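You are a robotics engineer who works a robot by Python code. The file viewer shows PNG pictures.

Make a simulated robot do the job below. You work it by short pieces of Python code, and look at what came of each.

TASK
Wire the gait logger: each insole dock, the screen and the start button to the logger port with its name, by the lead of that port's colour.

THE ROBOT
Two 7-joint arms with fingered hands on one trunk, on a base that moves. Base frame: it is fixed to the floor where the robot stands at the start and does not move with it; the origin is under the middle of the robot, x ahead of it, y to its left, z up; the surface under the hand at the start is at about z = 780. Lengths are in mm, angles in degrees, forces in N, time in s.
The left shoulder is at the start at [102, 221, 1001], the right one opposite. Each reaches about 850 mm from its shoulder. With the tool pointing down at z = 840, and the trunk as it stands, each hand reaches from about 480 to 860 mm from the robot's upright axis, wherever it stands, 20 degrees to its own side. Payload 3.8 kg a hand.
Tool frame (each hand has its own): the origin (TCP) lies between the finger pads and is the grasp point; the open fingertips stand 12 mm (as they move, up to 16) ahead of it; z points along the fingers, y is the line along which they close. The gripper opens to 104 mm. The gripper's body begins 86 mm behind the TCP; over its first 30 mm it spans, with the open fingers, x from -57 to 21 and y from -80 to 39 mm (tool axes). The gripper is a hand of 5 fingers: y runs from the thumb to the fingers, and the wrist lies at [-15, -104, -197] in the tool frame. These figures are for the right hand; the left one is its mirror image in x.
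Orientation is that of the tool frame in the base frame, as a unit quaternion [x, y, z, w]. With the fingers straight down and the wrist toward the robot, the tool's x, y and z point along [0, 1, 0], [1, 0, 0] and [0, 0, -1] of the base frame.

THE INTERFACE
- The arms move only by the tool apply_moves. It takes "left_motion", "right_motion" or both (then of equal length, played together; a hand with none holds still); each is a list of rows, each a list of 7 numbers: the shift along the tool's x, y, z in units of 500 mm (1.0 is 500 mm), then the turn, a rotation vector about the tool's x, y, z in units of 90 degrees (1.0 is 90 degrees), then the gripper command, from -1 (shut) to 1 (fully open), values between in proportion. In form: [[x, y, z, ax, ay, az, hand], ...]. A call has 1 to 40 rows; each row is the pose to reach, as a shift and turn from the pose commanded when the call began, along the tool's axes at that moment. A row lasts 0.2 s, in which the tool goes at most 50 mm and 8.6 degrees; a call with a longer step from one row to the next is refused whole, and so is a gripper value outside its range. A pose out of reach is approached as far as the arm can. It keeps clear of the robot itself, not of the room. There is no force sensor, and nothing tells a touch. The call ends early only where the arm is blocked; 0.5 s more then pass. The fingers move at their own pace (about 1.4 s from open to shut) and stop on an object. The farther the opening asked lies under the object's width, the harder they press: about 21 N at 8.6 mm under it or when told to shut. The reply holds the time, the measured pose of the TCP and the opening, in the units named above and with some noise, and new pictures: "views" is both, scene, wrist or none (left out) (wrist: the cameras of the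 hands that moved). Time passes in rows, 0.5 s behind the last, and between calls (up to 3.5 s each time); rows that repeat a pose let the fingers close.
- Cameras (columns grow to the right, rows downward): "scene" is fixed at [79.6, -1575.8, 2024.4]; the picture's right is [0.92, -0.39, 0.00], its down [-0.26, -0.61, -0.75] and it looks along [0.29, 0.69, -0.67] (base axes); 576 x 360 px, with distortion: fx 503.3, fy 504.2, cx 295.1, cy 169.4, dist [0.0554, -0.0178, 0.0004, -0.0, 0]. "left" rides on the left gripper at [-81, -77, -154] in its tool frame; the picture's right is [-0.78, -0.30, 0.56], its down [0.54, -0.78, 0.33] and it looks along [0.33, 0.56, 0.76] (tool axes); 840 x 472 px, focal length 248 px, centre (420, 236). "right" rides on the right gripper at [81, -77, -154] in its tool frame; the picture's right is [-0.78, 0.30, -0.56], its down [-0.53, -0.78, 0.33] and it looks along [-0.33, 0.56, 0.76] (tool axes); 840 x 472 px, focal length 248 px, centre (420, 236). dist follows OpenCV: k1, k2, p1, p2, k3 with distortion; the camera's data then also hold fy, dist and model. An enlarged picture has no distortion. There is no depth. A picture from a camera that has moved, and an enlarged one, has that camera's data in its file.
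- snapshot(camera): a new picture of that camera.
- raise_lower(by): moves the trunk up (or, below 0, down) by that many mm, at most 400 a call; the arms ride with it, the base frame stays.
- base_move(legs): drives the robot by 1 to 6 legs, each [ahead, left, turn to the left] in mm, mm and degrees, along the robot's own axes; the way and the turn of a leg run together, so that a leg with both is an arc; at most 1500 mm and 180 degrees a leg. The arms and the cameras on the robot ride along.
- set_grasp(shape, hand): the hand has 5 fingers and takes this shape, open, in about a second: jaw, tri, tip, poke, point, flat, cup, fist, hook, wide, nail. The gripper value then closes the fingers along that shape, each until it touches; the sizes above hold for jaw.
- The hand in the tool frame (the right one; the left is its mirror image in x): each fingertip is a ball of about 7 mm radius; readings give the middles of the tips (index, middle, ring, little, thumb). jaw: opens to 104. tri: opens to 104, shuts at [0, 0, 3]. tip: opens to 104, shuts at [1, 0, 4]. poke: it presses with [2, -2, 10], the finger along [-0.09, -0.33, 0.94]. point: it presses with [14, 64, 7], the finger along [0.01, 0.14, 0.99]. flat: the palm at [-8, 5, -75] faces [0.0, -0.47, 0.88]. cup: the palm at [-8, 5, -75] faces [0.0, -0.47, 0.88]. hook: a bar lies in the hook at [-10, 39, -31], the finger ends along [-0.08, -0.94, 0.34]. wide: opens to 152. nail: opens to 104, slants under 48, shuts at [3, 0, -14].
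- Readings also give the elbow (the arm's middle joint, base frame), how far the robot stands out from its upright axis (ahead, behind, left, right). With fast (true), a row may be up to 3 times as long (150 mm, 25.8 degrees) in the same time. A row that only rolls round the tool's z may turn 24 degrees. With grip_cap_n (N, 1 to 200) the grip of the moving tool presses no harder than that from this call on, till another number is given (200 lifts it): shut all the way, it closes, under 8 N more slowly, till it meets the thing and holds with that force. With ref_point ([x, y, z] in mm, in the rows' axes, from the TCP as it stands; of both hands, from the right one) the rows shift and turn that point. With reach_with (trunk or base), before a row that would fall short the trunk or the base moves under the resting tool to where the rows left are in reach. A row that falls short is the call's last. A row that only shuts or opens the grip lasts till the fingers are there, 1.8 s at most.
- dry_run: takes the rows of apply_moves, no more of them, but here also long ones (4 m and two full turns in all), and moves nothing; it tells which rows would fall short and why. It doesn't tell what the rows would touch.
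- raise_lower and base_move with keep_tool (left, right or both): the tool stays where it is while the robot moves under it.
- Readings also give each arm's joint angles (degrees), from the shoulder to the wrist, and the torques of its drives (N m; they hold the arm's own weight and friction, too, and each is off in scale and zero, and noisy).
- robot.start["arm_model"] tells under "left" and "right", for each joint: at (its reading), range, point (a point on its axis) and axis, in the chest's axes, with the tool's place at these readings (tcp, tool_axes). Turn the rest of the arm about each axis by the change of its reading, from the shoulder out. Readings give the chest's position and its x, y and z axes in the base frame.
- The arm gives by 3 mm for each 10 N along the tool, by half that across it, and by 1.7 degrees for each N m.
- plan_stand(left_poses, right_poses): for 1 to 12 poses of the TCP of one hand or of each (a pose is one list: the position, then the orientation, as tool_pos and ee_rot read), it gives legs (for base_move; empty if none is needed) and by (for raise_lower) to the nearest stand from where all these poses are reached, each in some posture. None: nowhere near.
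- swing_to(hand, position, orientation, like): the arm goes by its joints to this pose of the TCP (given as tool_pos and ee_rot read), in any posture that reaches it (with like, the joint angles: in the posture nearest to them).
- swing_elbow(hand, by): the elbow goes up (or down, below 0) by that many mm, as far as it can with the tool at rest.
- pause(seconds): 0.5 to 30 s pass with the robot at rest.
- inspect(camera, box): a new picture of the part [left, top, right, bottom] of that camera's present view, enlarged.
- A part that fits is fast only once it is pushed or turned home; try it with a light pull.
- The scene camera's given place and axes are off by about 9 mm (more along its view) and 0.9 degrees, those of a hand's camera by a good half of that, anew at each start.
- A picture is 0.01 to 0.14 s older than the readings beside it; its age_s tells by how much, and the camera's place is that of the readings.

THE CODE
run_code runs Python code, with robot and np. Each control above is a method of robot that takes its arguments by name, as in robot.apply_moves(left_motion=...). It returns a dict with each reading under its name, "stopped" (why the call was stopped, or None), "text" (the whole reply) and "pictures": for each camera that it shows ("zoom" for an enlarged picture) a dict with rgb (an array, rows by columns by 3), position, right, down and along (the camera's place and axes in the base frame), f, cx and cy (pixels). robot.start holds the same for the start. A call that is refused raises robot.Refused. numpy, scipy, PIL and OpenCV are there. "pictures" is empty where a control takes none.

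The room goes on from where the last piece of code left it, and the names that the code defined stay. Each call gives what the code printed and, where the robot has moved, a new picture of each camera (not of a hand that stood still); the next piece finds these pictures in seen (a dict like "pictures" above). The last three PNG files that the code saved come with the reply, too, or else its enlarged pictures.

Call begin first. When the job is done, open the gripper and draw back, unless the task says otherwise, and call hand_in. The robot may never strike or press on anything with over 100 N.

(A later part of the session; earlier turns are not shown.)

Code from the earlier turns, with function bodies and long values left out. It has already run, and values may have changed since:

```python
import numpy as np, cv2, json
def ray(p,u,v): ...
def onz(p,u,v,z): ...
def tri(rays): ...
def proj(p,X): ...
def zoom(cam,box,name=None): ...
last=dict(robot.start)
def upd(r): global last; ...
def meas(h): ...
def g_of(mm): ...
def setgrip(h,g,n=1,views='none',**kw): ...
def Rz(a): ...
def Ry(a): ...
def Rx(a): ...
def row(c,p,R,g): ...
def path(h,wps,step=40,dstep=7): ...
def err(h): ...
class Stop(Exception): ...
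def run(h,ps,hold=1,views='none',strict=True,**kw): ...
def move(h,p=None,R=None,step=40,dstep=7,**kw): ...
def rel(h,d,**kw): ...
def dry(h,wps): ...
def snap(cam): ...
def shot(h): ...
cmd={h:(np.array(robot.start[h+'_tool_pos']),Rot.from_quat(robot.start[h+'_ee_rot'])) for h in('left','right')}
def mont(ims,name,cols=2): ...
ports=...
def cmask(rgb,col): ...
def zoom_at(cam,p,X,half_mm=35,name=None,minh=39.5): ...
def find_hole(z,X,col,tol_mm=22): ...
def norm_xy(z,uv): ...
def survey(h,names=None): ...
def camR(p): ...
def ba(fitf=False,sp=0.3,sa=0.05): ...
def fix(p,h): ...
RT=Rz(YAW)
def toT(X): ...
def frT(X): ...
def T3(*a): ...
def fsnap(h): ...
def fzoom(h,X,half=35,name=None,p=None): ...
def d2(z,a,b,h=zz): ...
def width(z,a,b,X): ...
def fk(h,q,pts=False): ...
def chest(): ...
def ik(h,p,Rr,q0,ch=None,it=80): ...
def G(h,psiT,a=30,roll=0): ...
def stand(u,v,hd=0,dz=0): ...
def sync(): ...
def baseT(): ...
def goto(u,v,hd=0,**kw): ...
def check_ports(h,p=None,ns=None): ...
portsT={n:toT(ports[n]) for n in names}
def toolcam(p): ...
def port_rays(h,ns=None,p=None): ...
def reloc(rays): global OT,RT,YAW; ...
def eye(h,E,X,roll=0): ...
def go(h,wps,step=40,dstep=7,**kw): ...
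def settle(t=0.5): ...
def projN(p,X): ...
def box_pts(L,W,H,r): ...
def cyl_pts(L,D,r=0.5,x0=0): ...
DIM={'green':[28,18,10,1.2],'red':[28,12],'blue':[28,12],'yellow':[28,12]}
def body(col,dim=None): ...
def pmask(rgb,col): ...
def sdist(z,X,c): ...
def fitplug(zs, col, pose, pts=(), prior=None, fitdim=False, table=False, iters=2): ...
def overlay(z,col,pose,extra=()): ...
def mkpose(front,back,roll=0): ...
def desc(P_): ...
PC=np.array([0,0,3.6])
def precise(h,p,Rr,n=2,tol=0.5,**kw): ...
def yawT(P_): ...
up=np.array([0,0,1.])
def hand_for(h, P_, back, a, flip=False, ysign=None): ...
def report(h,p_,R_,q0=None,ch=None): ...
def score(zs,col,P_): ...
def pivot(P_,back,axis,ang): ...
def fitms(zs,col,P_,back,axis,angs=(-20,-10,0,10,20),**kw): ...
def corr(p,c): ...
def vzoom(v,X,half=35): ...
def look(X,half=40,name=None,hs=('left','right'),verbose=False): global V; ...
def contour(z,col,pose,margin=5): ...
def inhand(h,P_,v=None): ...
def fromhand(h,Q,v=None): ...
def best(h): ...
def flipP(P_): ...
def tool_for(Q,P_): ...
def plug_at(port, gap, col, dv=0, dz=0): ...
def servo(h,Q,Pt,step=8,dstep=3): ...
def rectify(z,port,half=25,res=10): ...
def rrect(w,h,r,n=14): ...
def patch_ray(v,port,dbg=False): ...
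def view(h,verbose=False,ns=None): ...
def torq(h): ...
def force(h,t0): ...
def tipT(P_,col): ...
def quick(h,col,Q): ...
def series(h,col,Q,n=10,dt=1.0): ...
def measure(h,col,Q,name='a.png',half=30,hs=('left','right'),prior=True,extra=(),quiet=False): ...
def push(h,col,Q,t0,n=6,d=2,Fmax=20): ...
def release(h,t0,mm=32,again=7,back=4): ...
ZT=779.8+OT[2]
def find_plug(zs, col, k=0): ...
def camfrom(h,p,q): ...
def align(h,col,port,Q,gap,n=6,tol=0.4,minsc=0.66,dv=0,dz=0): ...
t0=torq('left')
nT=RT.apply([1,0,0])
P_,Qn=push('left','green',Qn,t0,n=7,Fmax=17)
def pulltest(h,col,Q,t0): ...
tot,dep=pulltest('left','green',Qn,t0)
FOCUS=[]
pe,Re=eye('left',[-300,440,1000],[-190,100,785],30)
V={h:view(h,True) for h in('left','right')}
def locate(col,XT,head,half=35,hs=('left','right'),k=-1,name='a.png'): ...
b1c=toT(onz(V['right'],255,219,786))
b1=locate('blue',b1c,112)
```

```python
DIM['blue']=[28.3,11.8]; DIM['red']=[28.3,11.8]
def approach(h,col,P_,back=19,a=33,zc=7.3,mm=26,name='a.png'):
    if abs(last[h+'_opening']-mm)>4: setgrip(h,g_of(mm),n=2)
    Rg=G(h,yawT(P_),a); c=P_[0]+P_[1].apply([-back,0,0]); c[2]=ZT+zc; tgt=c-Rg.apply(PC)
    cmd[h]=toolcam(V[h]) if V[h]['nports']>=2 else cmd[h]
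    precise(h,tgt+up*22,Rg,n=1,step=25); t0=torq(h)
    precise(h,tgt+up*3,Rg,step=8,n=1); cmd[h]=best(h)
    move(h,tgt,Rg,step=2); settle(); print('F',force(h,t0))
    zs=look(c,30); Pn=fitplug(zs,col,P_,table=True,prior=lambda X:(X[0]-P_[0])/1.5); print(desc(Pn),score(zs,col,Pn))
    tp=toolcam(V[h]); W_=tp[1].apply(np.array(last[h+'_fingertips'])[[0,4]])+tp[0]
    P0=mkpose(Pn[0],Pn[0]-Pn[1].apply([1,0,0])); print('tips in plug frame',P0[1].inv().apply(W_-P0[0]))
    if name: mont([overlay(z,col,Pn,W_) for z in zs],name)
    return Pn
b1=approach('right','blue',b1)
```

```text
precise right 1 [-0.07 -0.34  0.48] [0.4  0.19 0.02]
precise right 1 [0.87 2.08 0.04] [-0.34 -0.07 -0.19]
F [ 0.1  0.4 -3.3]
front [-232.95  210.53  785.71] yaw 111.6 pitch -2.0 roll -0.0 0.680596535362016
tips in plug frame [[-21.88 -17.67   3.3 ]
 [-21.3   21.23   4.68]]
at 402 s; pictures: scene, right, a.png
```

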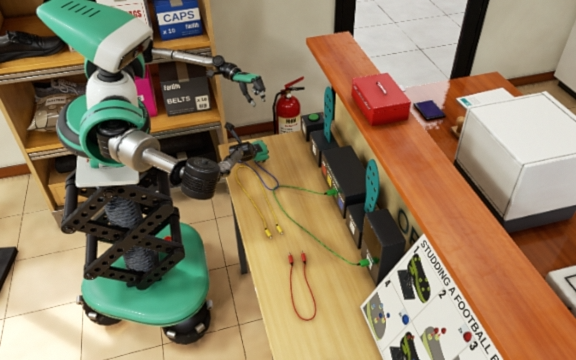

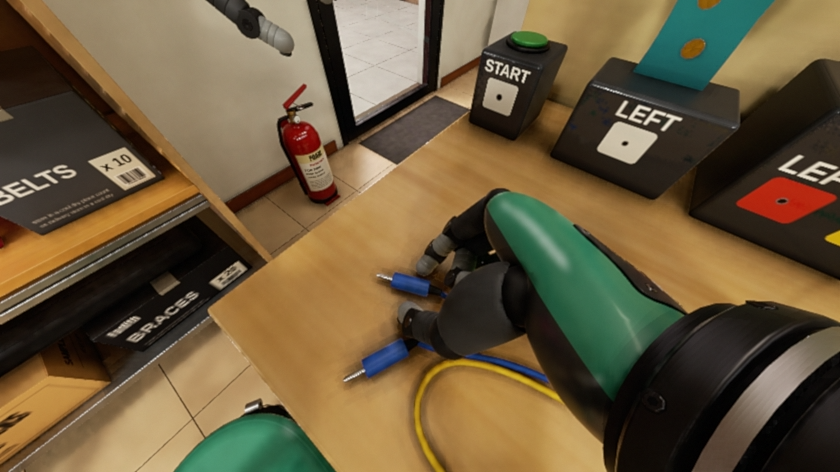

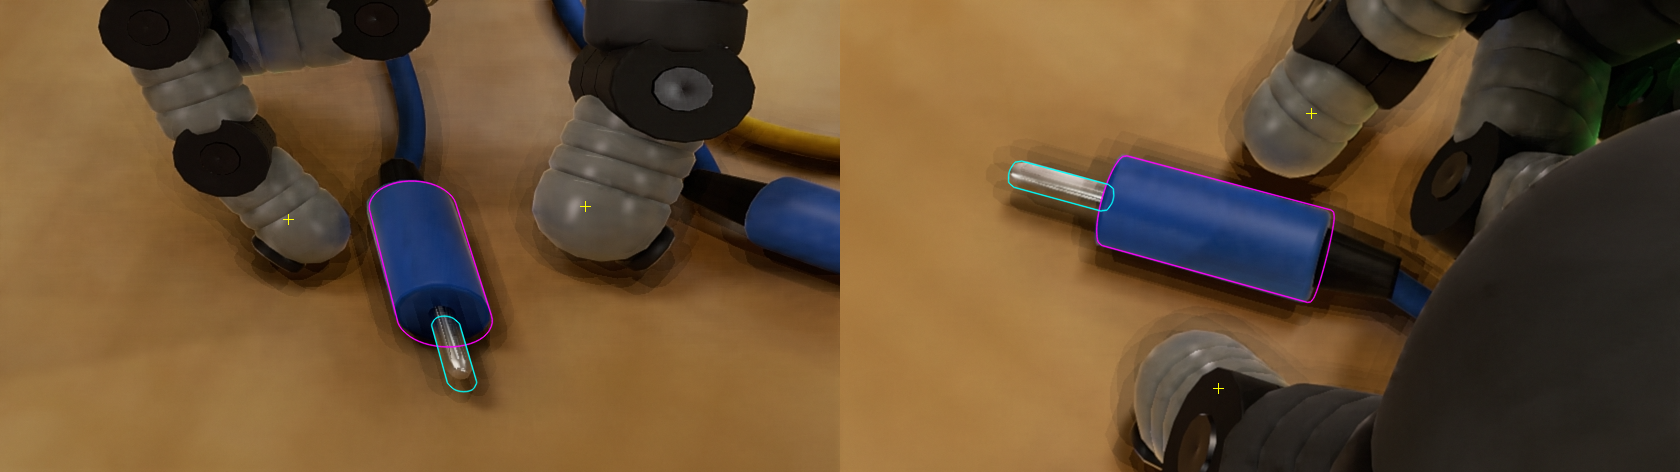

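```python
def grasp(h,col,P_,shift=(0,0,0),cap=16,lift=45,name='a.png'):
    P0=mkpose(P_[0],P_[0]-P_[1].apply([1,0,0]))
    if np.any(shift): rel(h,P0[1].apply(shift),step=1.5)
    setgrip(h,g_of(13),n=2,grip_cap_n=7); r=setgrip(h,-1,n=3); print('opening',r[h+'_opening'])
    r=setgrip(h,-1,n=2,grip_cap_n=cap); print('opening',r[h+'_opening'])
    Q=inhand(h,P_,view(h))
    rel(h,up*lift,step=8); settle()
    Pn,Q,zs=measure(h,col,Q,name=None); Pn,Q,zs=measure(h,col,Q,name=name)
    print('in hand',Q[0],Q[1].apply([1,0,0])); return Q
Qr=grasp('right','blue',b1,(2,-1.5,0.3))
```

```text
opening 11.8
opening 8.0
tip [-239.48  226.02  825.04]  yaw 105.4 pitch -1.6 roll -0.1 sc 0.22 [6, 3] hand [ 0.5 -1.8  4.2] 0.2
tip [-238.89  226.23  825.07]  yaw 104.5 pitch -2.2 roll -0.1 sc 0.23 [5, 3] hand [ 0.1  0.4 -0.1] 0.2
in hand [14.57 -1.96 21.39] [0.81 0.12 0.57]
at 409 s; pictures: scene, right, a.png
```

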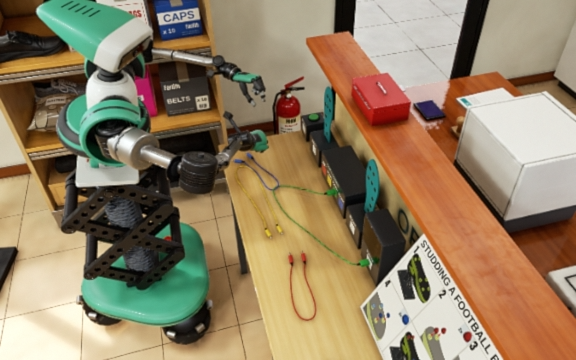

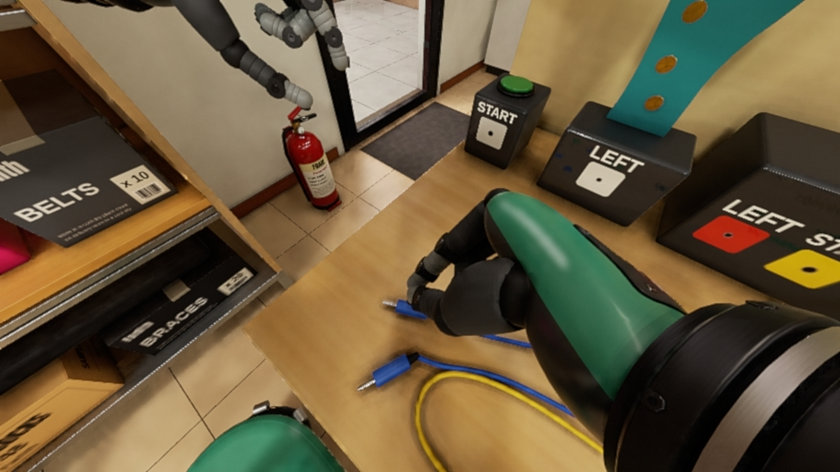

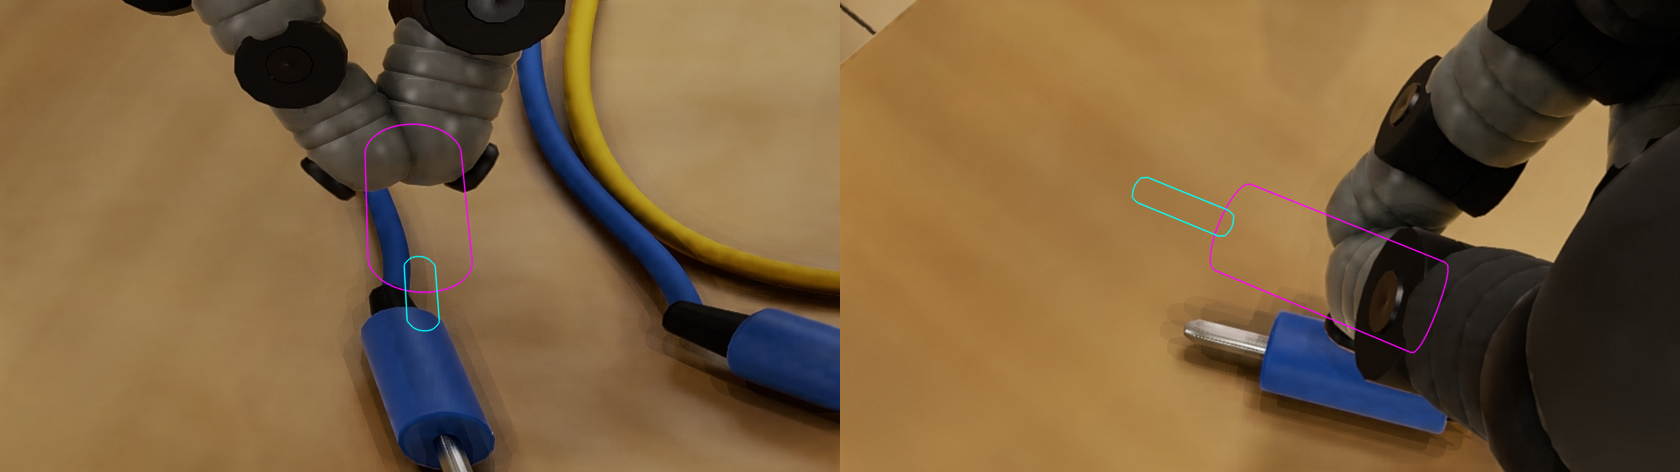

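```python
Vl=view('left'); d=Vl['position']-frT([-235,215,900]); print(toT(Vl['position']))
# turn the right hand so that its x axis points at the left camera
pr_=frT([-235,215,900]); dd=RT.inv().apply(d); hd=np.degrees(np.arctan2(dd[1],dd[0])); el=np.degrees(np.arctan2(dd[2],np.hypot(dd[0],dd[1]))); print(hd,el)
go('right',[(pr_,G('right',hd,el))])
def toolrect(half=30,res=9,zc=-10):
    v=view('left'); tp=toolcam(view('right')); z=vzoom(v,tp[0]+tp[1].apply([0,0,zc]),half+3)
    a=(np.arange(2*half*res)+0.5)/res-half; yy,zz_=np.meshgrid(a*1.0,a+zc)
    uv=projN(z,tp[1].apply(np.c_[np.zeros(yy.size),yy.ravel(),zz_.ravel()])+tp[0])-0.5
    im=cv2.remap(z['rgb'],uv[:,0].reshape(yy.shape).astype(np.float32),uv[:,1].reshape(yy.shape).astype(np.float32),cv2.INTER_CUBIC)
    im=(255*(im/255.)**0.7).astype(np.uint8)
    for k in range(-30,31,10):
        for j in range(-30,31,10): cv2.drawMarker(im,((k+half)*res,(j+half)*res),(0,255,255) if (k,j+zc)!=(0,0) else (255,0,0),0,7,1)
    return im
ims=[]
for sh in('tip','nail','jaw'):
    upd(robot.set_grasp(shape=sh,hand='right'))
    for mm in ((22,11) if sh=='nail' else (11,)):
        setgrip('right',g_of(mm),n=2); settle(); ims.append(toolrect()); print(sh,last['right_opening'],last['right_fingertips'][0],last['right_fingertips'][4])
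mont(ims,'a.png',2)
```

```text
[-300.13  439.81  999.91]
106.15571824630167 23.116769242550102
tip 10.1 [0.8, 12.7, 3.3] [0.1, -12.9, 2.9]
nail 21.9 [1.9, 18.5, -14.6] [2.4, -18.9, -15.0]
nail 11.5 [3.2, 12.9, -14.0] [2.7, -14.6, -14.1]
jaw 10.8 [5.9, 13.3, 3.8] [-0.8, -13.4, 2.8]
at 423 s; pictures: scene, right, a.png
```

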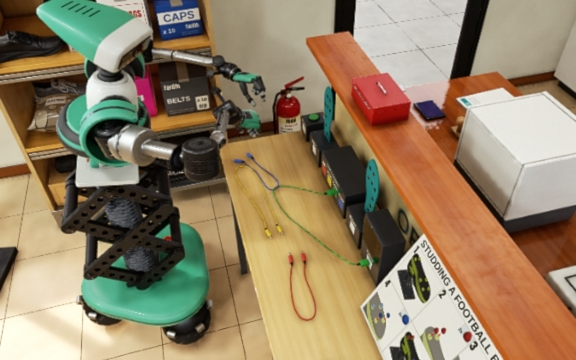

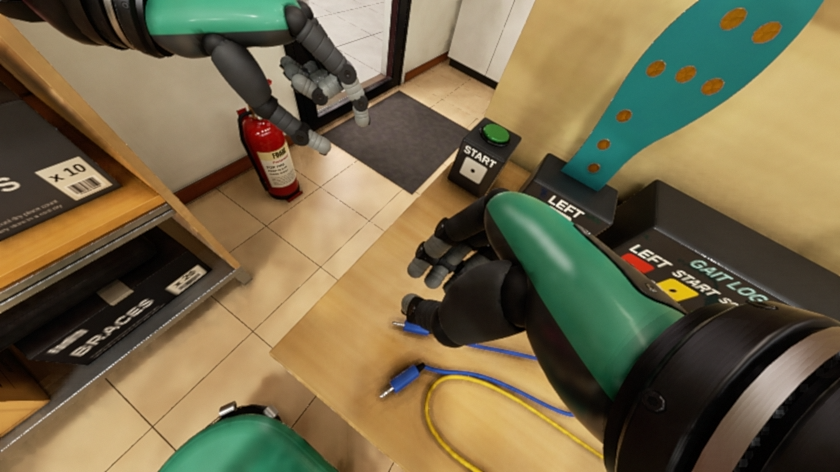

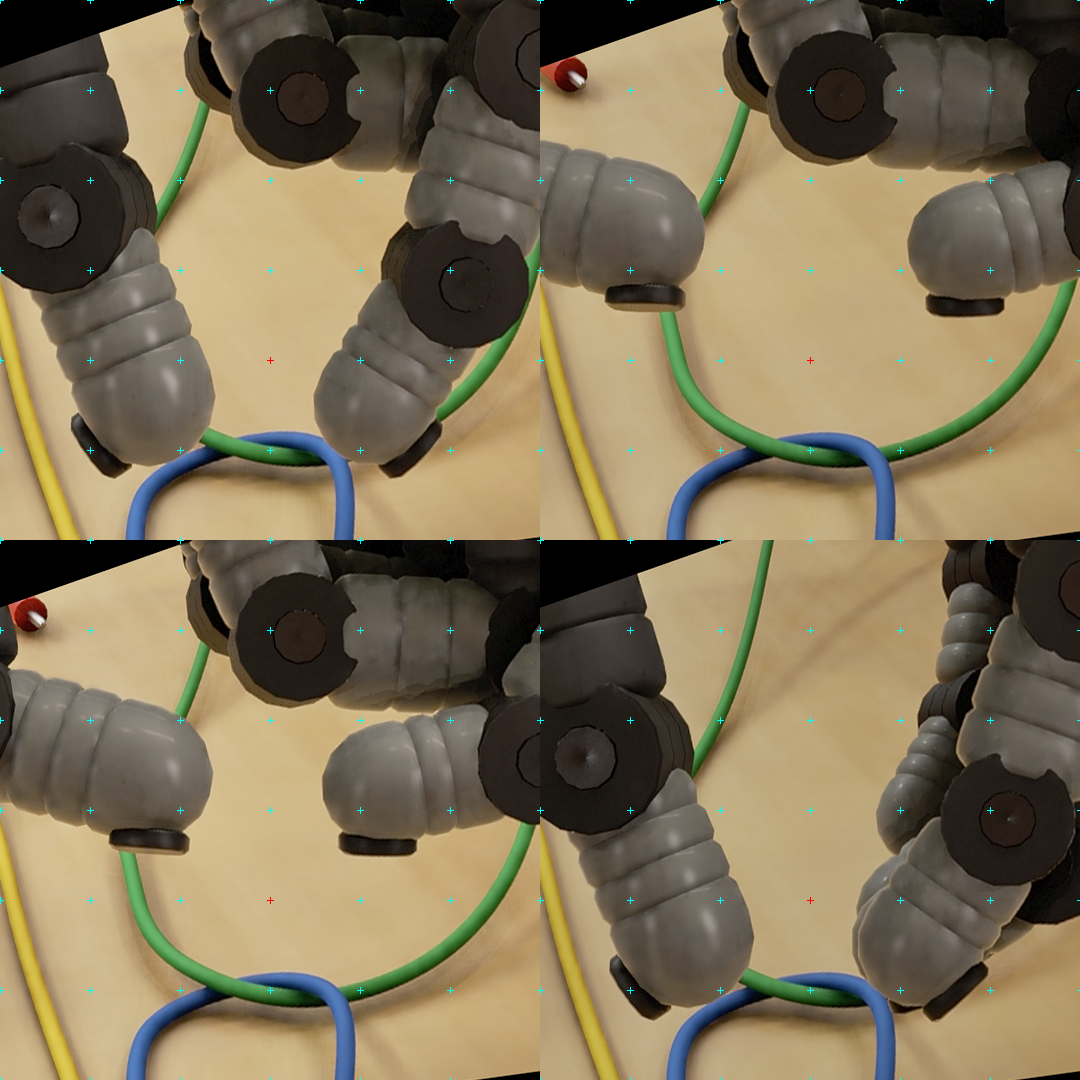

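```python
upd(robot.set_grasp(shape='tip',hand='right')); setgrip('right',g_of(26),n=2)
go('right',[(frT([-228,180,860]),G('right',112,30))]); settle()
b1=locate('blue',[-228,197],112,name=None)
def approach(h,col,P_,back=19,a=30,zc=9.0,mm=22,name='a.png'):
    if abs(last[h+'_opening']-mm)>3.5: setgrip(h,g_of(mm),n=2)
    Rg=G(h,yawT(P_),a); c=P_[0]+P_[1].apply([-back,0,0]); c[2]=ZT+zc; tgt=c-Rg.apply([0,-1,4.3])
    cmd[h]=toolcam(V[h]) if V[h]['nports']>=2 else cmd[h]
    precise(h,tgt+up*22,Rg,n=1,step=25)
    precise(h,tgt+up*3,Rg,step=8,n=2,tol=0.7); cmd[h]=best(h); t0=torq(h)
    move(h,tgt,Rg,step=2); settle(); print('F',force(h,t0))
    return t0
t0=approach('right','blue',b1)
h='right'
setgrip(h,g_of(14),n=2,grip_cap_n=5); r=setgrip(h,-1,n=2); print('opening',r[h+'_opening'],force(h,t0))
for i in range(4):
    rel(h,-up*1.5,step=1); settle(); F=force(h,t0); print(F,last[h+'_opening'])
    if F[2]<-9: break
ims=[z['rgb'] for z in look(b1[0]+b1[1].apply([-14,0,0]),22)]
r=setgrip(h,-1,n=3,grip_cap_n=11); settle(); print('opening',r[h+'_opening'],force(h,t0))
ims+=[z['rgb'] for z in look(b1[0]+b1[1].apply([-14,0,0]),22)]
mont(ims,'a.png')
```

```text
front [-235.05  208.05  785.74] yaw 113.9 pitch -1.6 roll -0.1 0.8035936481271331 [5, 3]
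precise right 1 [ 0.55 -0.28  0.18] [ 0.01  0.17 -0.02]
precise right 2 [0.34 0.34 0.37] [0.07 0.26 0.05]
F [ 0.2  0.3 -2.7]
opening 12.2 [ 0.7  0.9 -1.9]
[ 0.3  1.7 -3.8] 11.3
[-0.   1.6 -7. ] 11.6
[-0.2  3.3 -8.9] 11.6
[ -0.    3.6 -10.8] 11.7
opening 10.4 [ -0.7   2.9 -10.9]
at 445 s; pictures: scene, right, a.png
```

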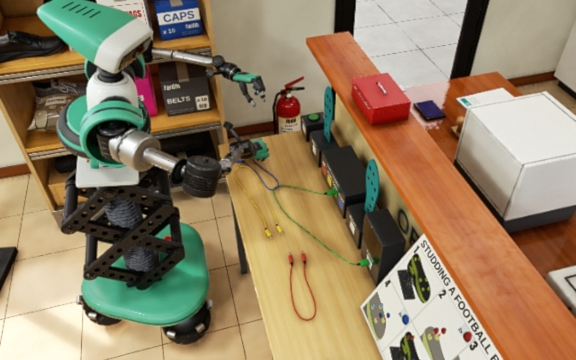

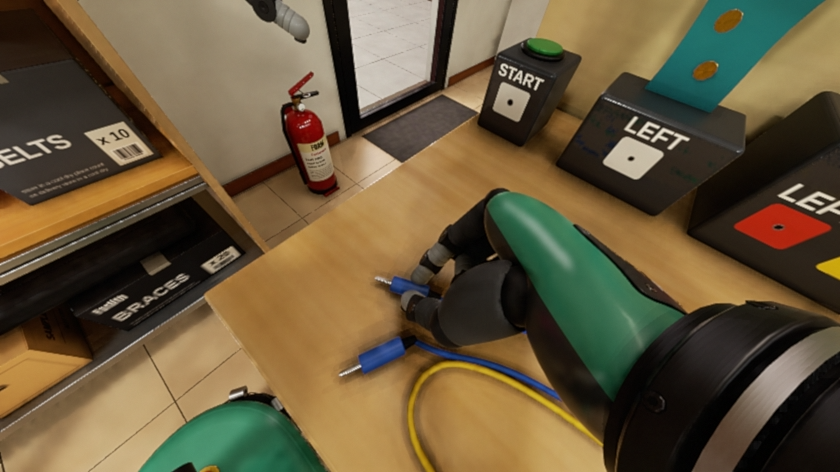

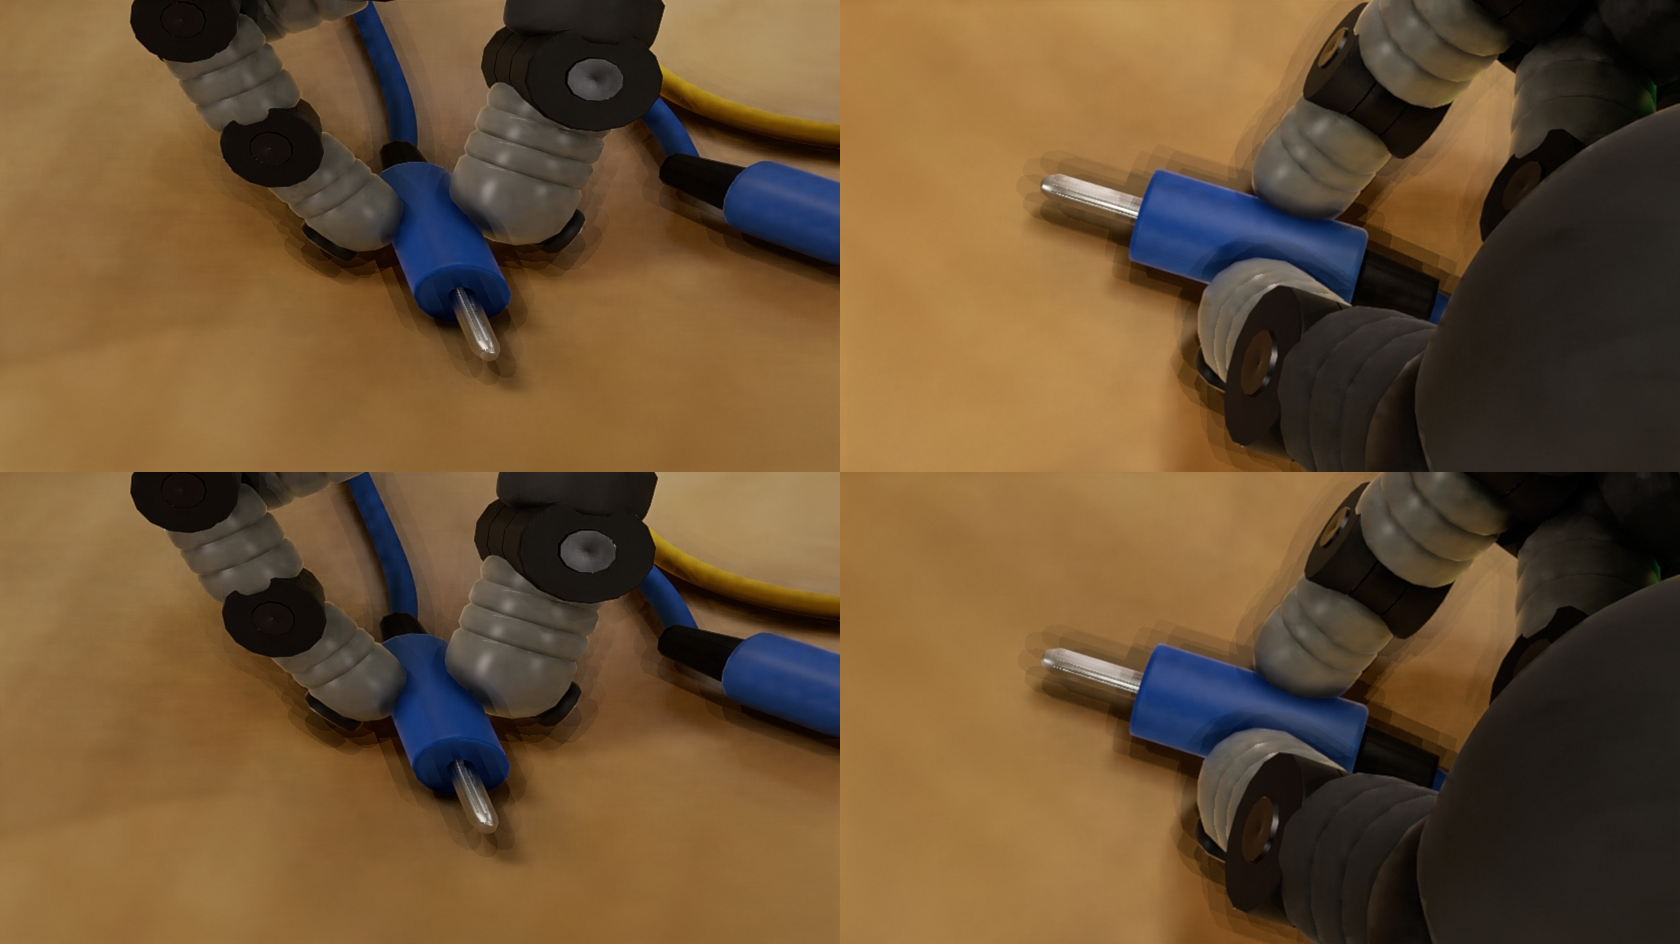

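```python
zs=look(b1[0]+b1[1].apply([-14,0,0]),22)
print(T3((zs[0],560,234),(zs[1],371,372)))
Pn=fitplug(zs,'blue',b1); print(desc(Pn),score(zs,'blue',Pn))
tp=toolcam(V['right']); W_=tp[1].apply(np.array(last['right_fingertips']))+tp[0]; print(toT(W_))
print(err('right'))
z=zoom('scene',[205,115,301,175]); z2_=vzoom(V['left'],tp[0]+tp[1].apply([-20,0,-20]),50)
mont([z,(255*(z2_['rgb']/255.)**0.7).astype(np.uint8)],'a.png')
```

```text
(array([-245.81,  188.35,  785.64]), array([0.3, 0.3]))
front [-237.56  208.    786.51] yaw 115.1 pitch 1.4 roll -0.1 0.8563260057148357
[[-219.85  194.89  789.72]
 [-215.07  154.96  838.36]
 [-208.56  138.4   835.16]
 [-204.94  125.1   834.57]
 [-238.52  186.14  791.29]]
(array([-1.23,  0.48,  6.66]), array([ 0.08, -0.7 ,  0.01]))
at 445 s; pictures: a.png
```

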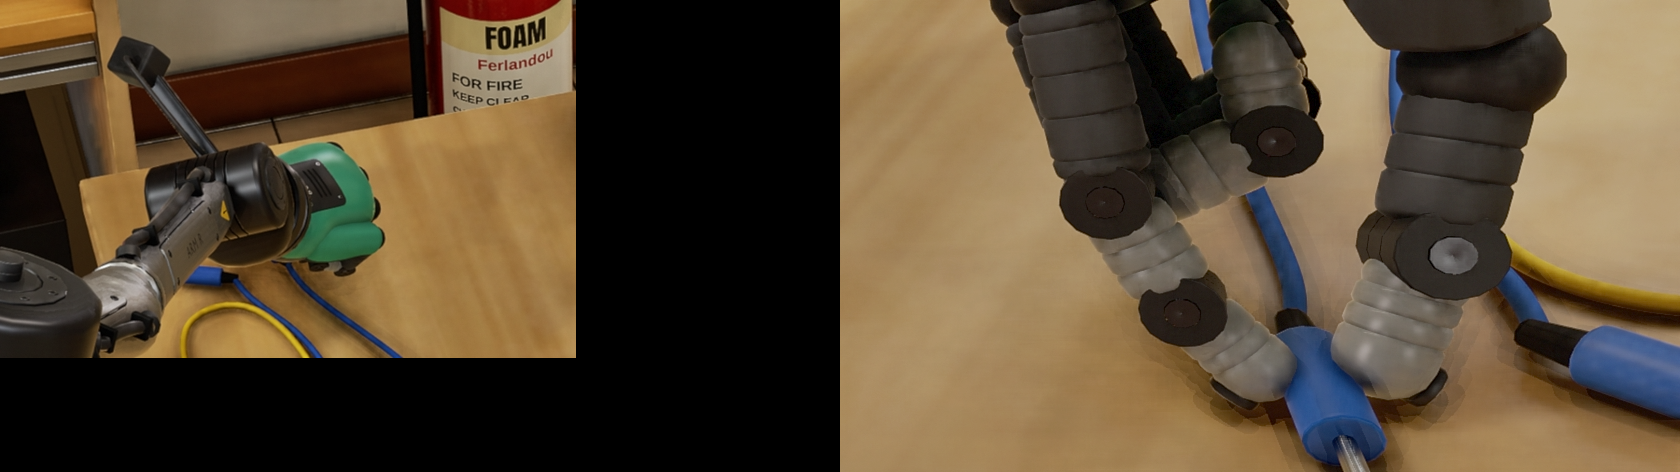

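```python
Qr=inhand('right',Pn)
rel(h,up*8,step=2); print(last['right_opening']); rel(h,up*30,step=6); settle(1); print(last['right_opening'])
P_,Qr,zs=measure(h,'blue',Qr,name=None); P_,Qr,zs=measure(h,'blue',Qr)
def tips_rel(h,P_):
    tp=toolcam(V[h]); W_=tp[1].apply(np.array(last[h+'_fingertips'])[[0,4]])+tp[0]
    P0=mkpose(P_[0],P_[0]-P_[1].apply([1,0,0])); return P0[1].inv().apply(W_-P0[0])
print(tips_rel(h,P_))
```

```text
7.3
0.0
tip [-239.09  225.61  810.32]  yaw 99.6 pitch 4.7 roll 1.0 sc 0.08 [6, 3] hand [-2.2  3.1  9.2] 0.0
tip [-245.16  219.85  786.68]  yaw 115.5 pitch 0.6 roll 0.2 sc 0.78 [6, 3] hand [-14.1  -4.2  18. ] 0.0
[[-14.04  -5.71  36.24]
 [-20.48   0.26  34.71]]
at 449 s; pictures: scene, right, a.png
```

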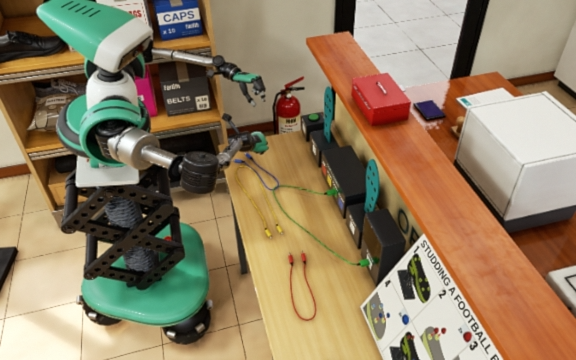

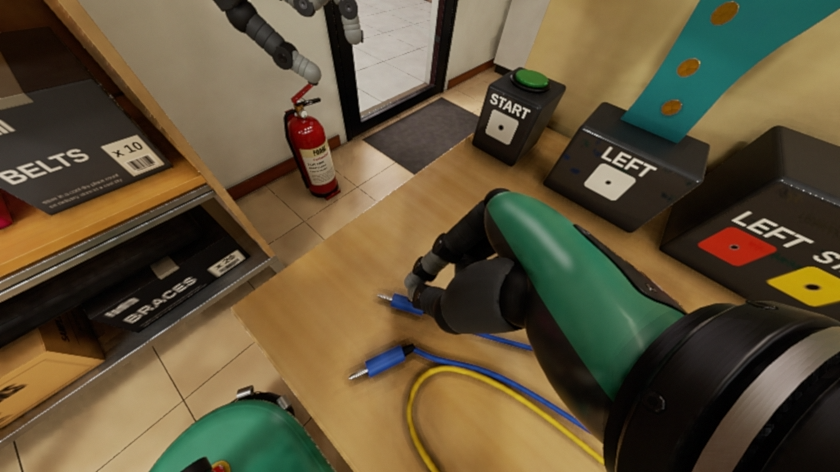

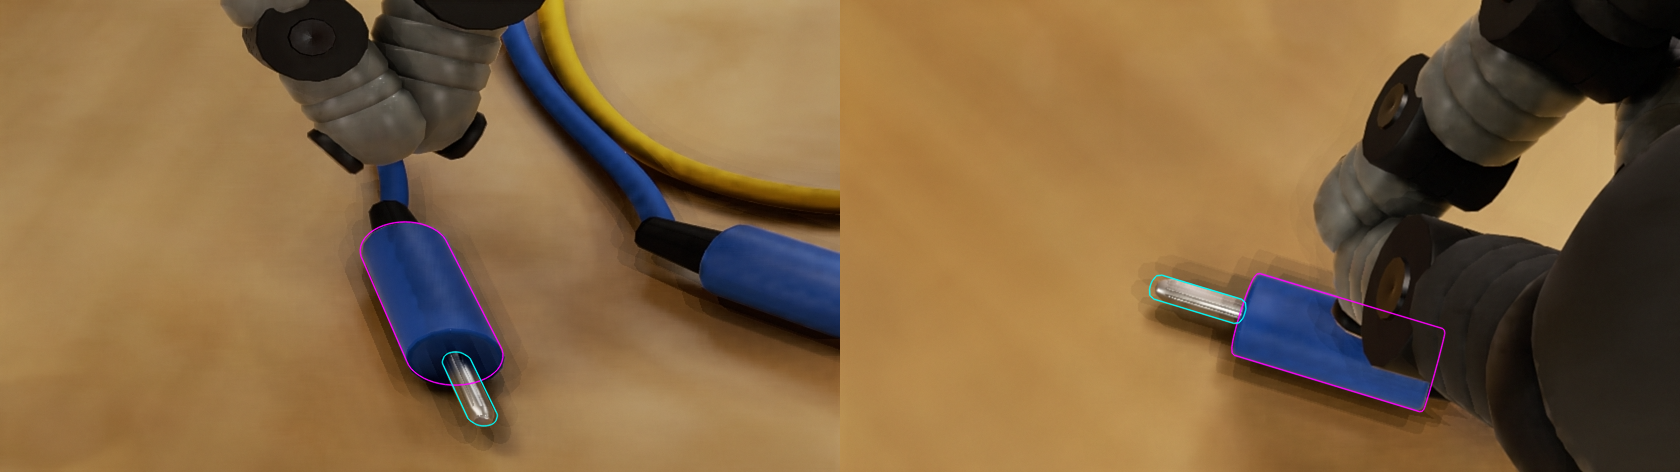

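```python
rel(h,up*30,step=15)
upd(robot.set_grasp(shape='nail',hand='right')); setgrip('right',g_of(22),n=2)
b1=P_
NC_=np.array([2.5,0,-14.3])   # ball centres of the nail shape in the right tool frame
def nail_down(h,col,P_,back,a=0,flip=False,Fz=2.5):
    sg=np.array([1 if h=='right' else -1,1,1])
    Rg=G(h,yawT(P_)+(180 if flip else 0),a); c=P_[0]+P_[1].apply([-back,0,0]); c[2]=ZT+9.5; tgt=c-Rg.apply(NC_*sg)
    precise(h,tgt+up*25,Rg,n=1,step=25)
    precise(h,tgt+up*4,Rg,step=8,n=2,tol=0.7); cmd[h]=best(h); t0=torq(h)
    move(h,tgt+up*1.5,Rg,step=2); settle()
    for i in range(5):
        F=force(h,t0); print('F',F)
        if F[2]<-Fz: break
        rel(h,-up*1.2,step=1.2); settle()
    return t0
t0=nail_down(h,'blue',b1,19)
ims=[z['rgb'] for z in look(b1[0]+b1[1].apply([-14,0,0]),26)]
r=setgrip(h,-1,n=3,grip_cap_n=5); settle(); print('opening',r[h+'_opening'],force(h,t0))
zs=look(b1[0]+b1[1].apply([-14,0,0]),26); ims+=[z['rgb'] for z in zs]
Pn=fitplug(zs,'blue',b1); print(desc(Pn),score(zs,'blue',Pn),tips_rel(h,Pn))
mont(ims,'a.png')
```

```text
precise right 1 [0.65 1.44 0.51] [-0.19  0.19  0.17]
precise right 2 [0.41 0.51 1.61] [-0.07  0.12  0.33]
F [-0.6  2.  -4.5]
opening 6.9 [-0.7 -0.4  5. ]
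front [-240.33  205.92  785.46] yaw 116.4 pitch -0.5 roll 0.2 0.7678111812255145 [[-17.66  -9.91   3.35]
 [-20.8   11.15   4.24]]
at 465 s; pictures: scene, right, a.png
```

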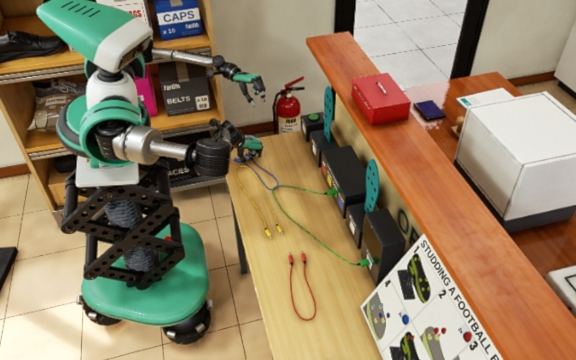

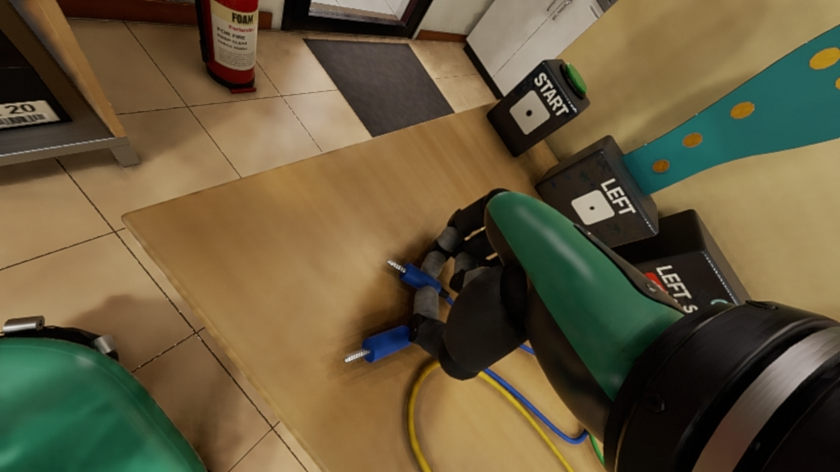

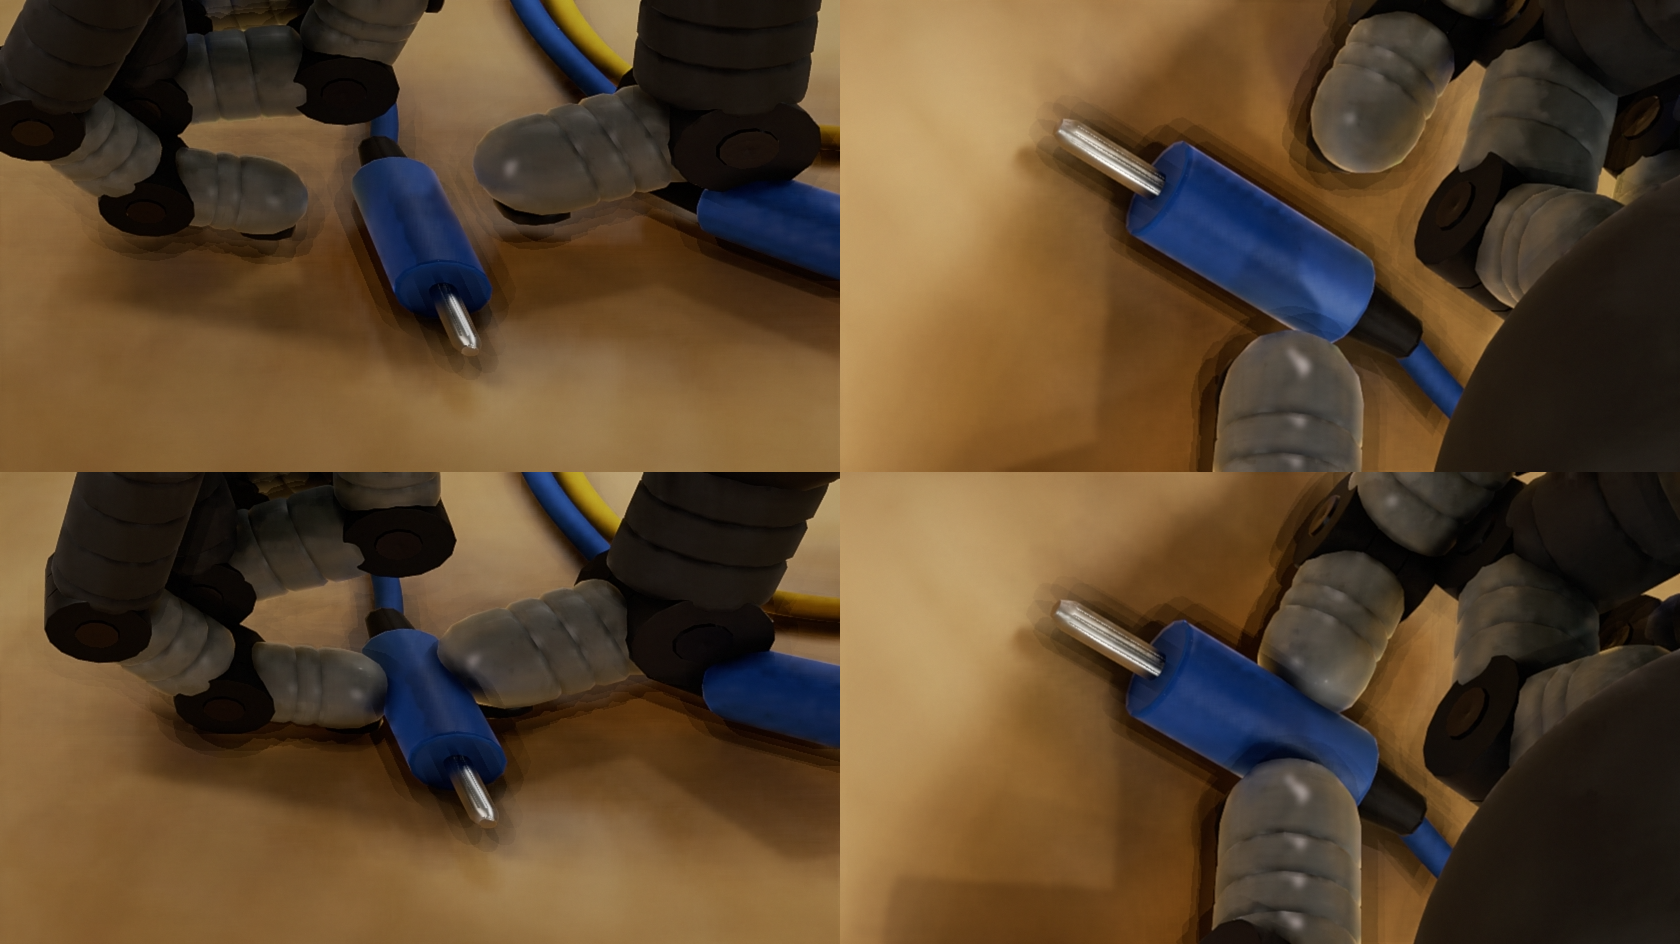

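```python
Qr=inhand('right',Pn)
rel(h,up*16,step=8); print(last['right_opening']); rel(h,up*24,step=8); settle(1); print(last['right_opening'])
P_,Qr,zs=measure(h,'blue',Qr,name=None); P_,Qr,zs=measure(h,'blue',Qr,half=26); print(tips_rel(h,P_))
```

```text
5.8
5.8
tip [-247.92  218.71  819.12]  yaw 115.9 pitch -4.1 roll -0.1 sc 0.57 [5, 0] hand [-0.1  0.6  3.3] 5.8
tip [-247.93  218.74  818.93]  yaw 116.0 pitch -4.3 roll -0.1 sc 0.58 [5, 0] hand [0.  0.  0.1] 5.8
[[-18.59  -9.92   3.69]
 [-19.78  12.2    6.02]]
at 468 s; pictures: scene, right, a.png
```

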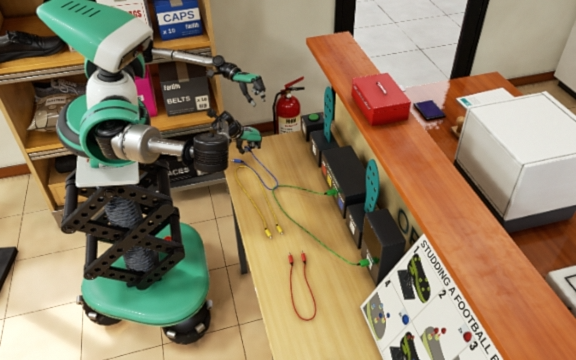

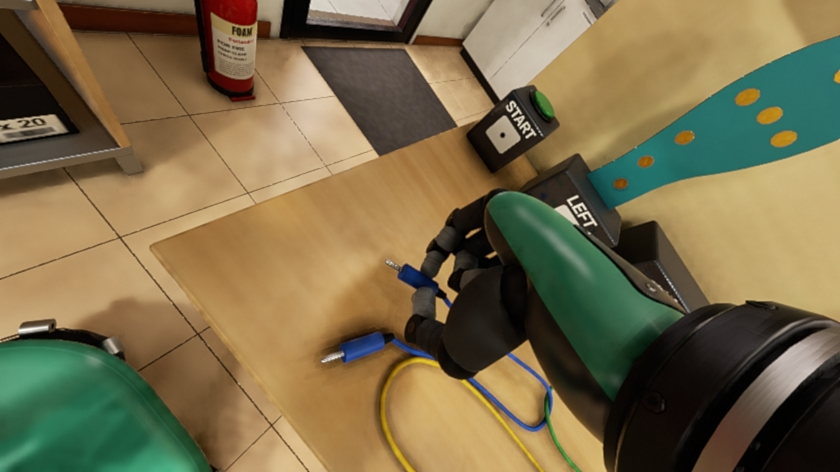

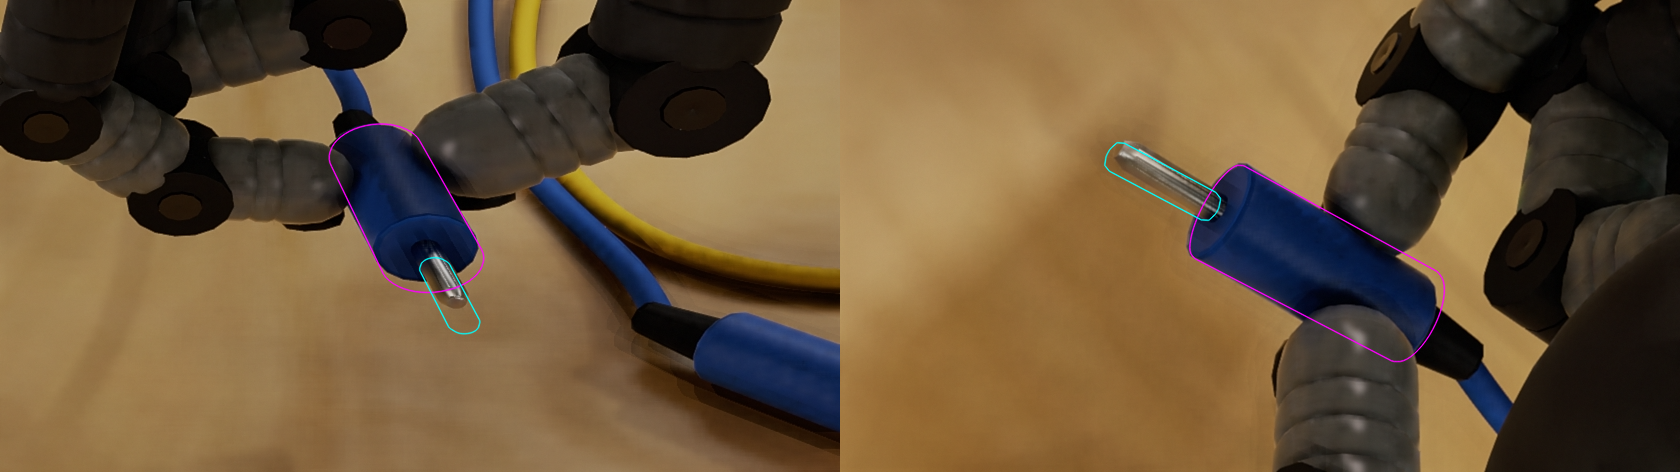

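```python
r=setgrip(h,-1,n=3,grip_cap_n=15); settle(2); print('15 N',last['right_opening'])
P_,Qr,zs=measure(h,'blue',Qr,half=26,name=None); print(tips_rel(h,P_)); ims=[z['rgb'] for z in zs]
setgrip(h,-1,n=2,grip_cap_n=7)
rel(h,RT.apply([65,-15,0]),step=12); rel(h,-up*25,step=8); settle(); t0=torq(h)
for i in range(8):
    rel(h,-up*2,step=2); settle(); F=force(h,t0)
    if F[2]<-1.5: break
print(i,F)
setgrip(h,g_of(22),n=2); rel(h,up*45,step=10); settle()
b1=locate('blue',[-166,183],112,name=None); zs=look(b1[0],35); ims+=[overlay(z,'blue',b1) for z in zs]
mont(ims,'a.png')
```

```text
15 N 5.8
tip [-246.95  218.93  818.06]  yaw 114.2 pitch -6.2 roll -0.3 sc 0.59 [5, 0] hand [-0.2  0.6  0.4] 5.8
[[-18.26  -9.93   3.54]
 [-20.2   12.15   5.76]]
5 [ 0.4  0.3 -2.3]
front [-175.38  191.59  785.77] yaw 116.9 pitch -1.2 roll -0.0 0.6252526931092208 [2, 0]
at 485 s; pictures: scene, right, a.png
```

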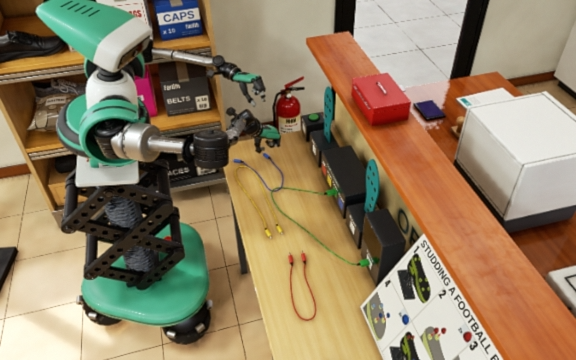

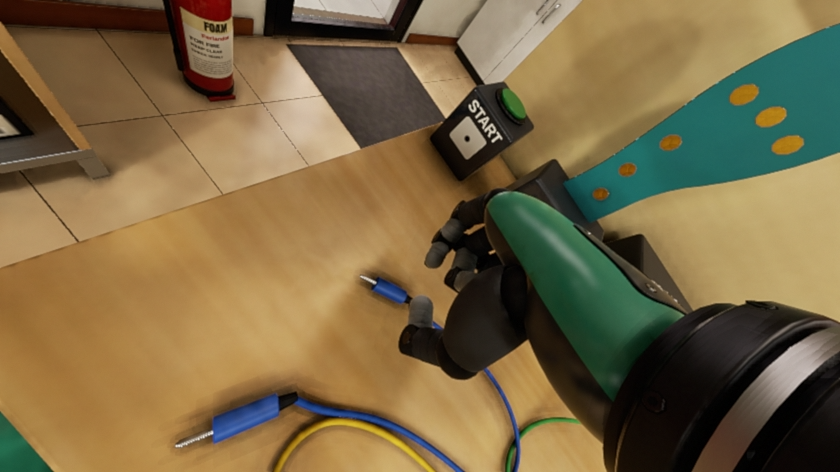

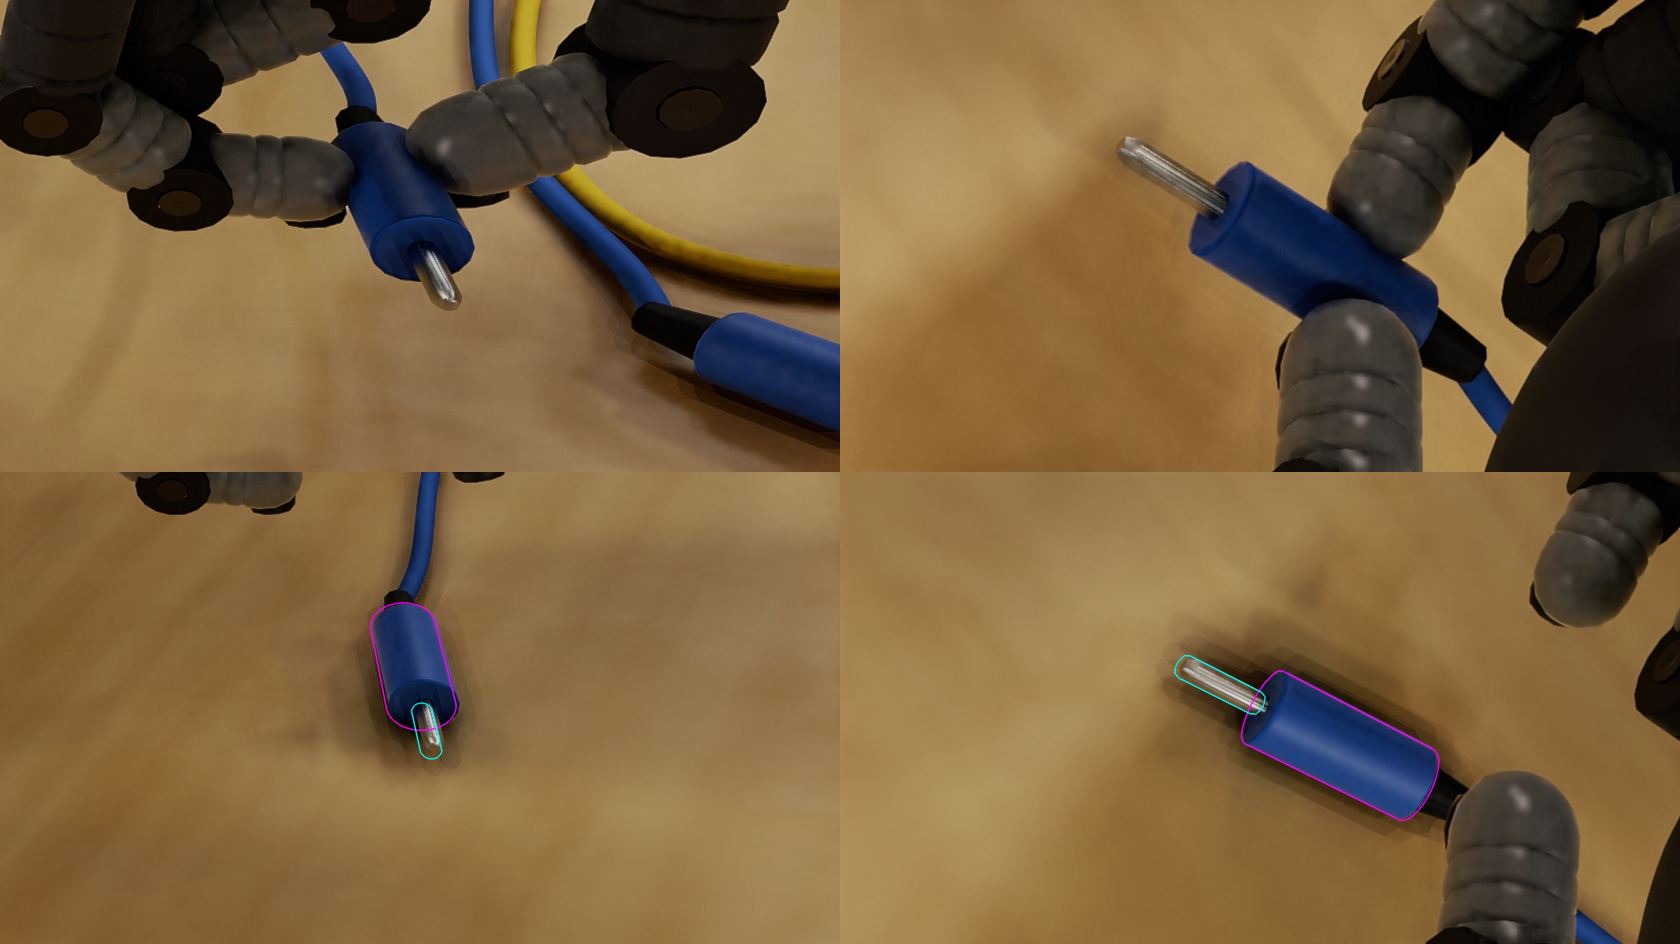

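```python
go(h,[(frT([-165,160,850]),G(h,116,25))],step=20,dstep=5); settle()
b1=locate('blue',[-169,179],116,name=None)
t0=nail_down(h,'blue',b1,20,a=25)
ims=[z['rgb'] for z in look(b1[0]+b1[1].apply([-14,0,0]),30)]
r=setgrip(h,-1,n=3,grip_cap_n=5); settle(); print('opening',r[h+'_opening'],force(h,t0))
zs=look(b1[0]+b1[1].apply([-14,0,0]),26)
Pn=fitplug(zs,'blue',b1); print(desc(Pn),score(zs,'blue',Pn),tips_rel(h,Pn)); Qr=inhand(h,Pn)
rel(h,up*16,step=8); print(last['right_opening']); rel(h,up*24,step=8); settle(1); print(last['right_opening'])
P_,Qr,zs=measure(h,'blue',Qr,name=None); P_,Qr,zs=measure(h,'blue',Qr,half=26,name=None); print(tips_rel(h,P_))
mont(ims+[overlay(z,'blue',P_) for z in zs],'a.png')
```

```text
front [-176.01  191.17  785.67] yaw 117.2 pitch -0.0 roll -0.0 0.7919560018973381 [1, 0]
precise right 1 [0.62 1.24 0.32] [-0.1  -0.2   0.14]
precise right 2 [ 0.25 -0.44 -0.63] [ 0.29 -0.35  0.13]
F [-0.4 -0.8  0.7]
F [-0.  -0.1  0.1]
F [-0.3 -0.5  0.4]
F [-0.5 -0.4 -1.4]
F [ 0.9  0.9 -4.8]
opening 8.1 [-0.3 -0.2 -3.5]
front [-178.    189.63  786.43] yaw 119.2 pitch 1.6 roll -0.0 0.807767023000155 [[-19.13 -10.78   2.15]
 [-19.75  10.26   3.59]]
6.5
6.5
tip [-184.33  202.13  819.01]  yaw 117.5 pitch -5.9 roll -0.1 sc 0.68 [2, 1] hand [-2.4  2.   4.2] 6.5
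tip [-184.12  202.19  818.61]  yaw 117.1 pitch -6.5 roll -0.1 sc 0.7 [2, 1] hand [-0.1  0.1  0.2] 6.5
[[-18.99 -10.78   3.84]
 [-20.55  11.62   5.81]]
at 505 s; pictures: scene, right, a.png
```

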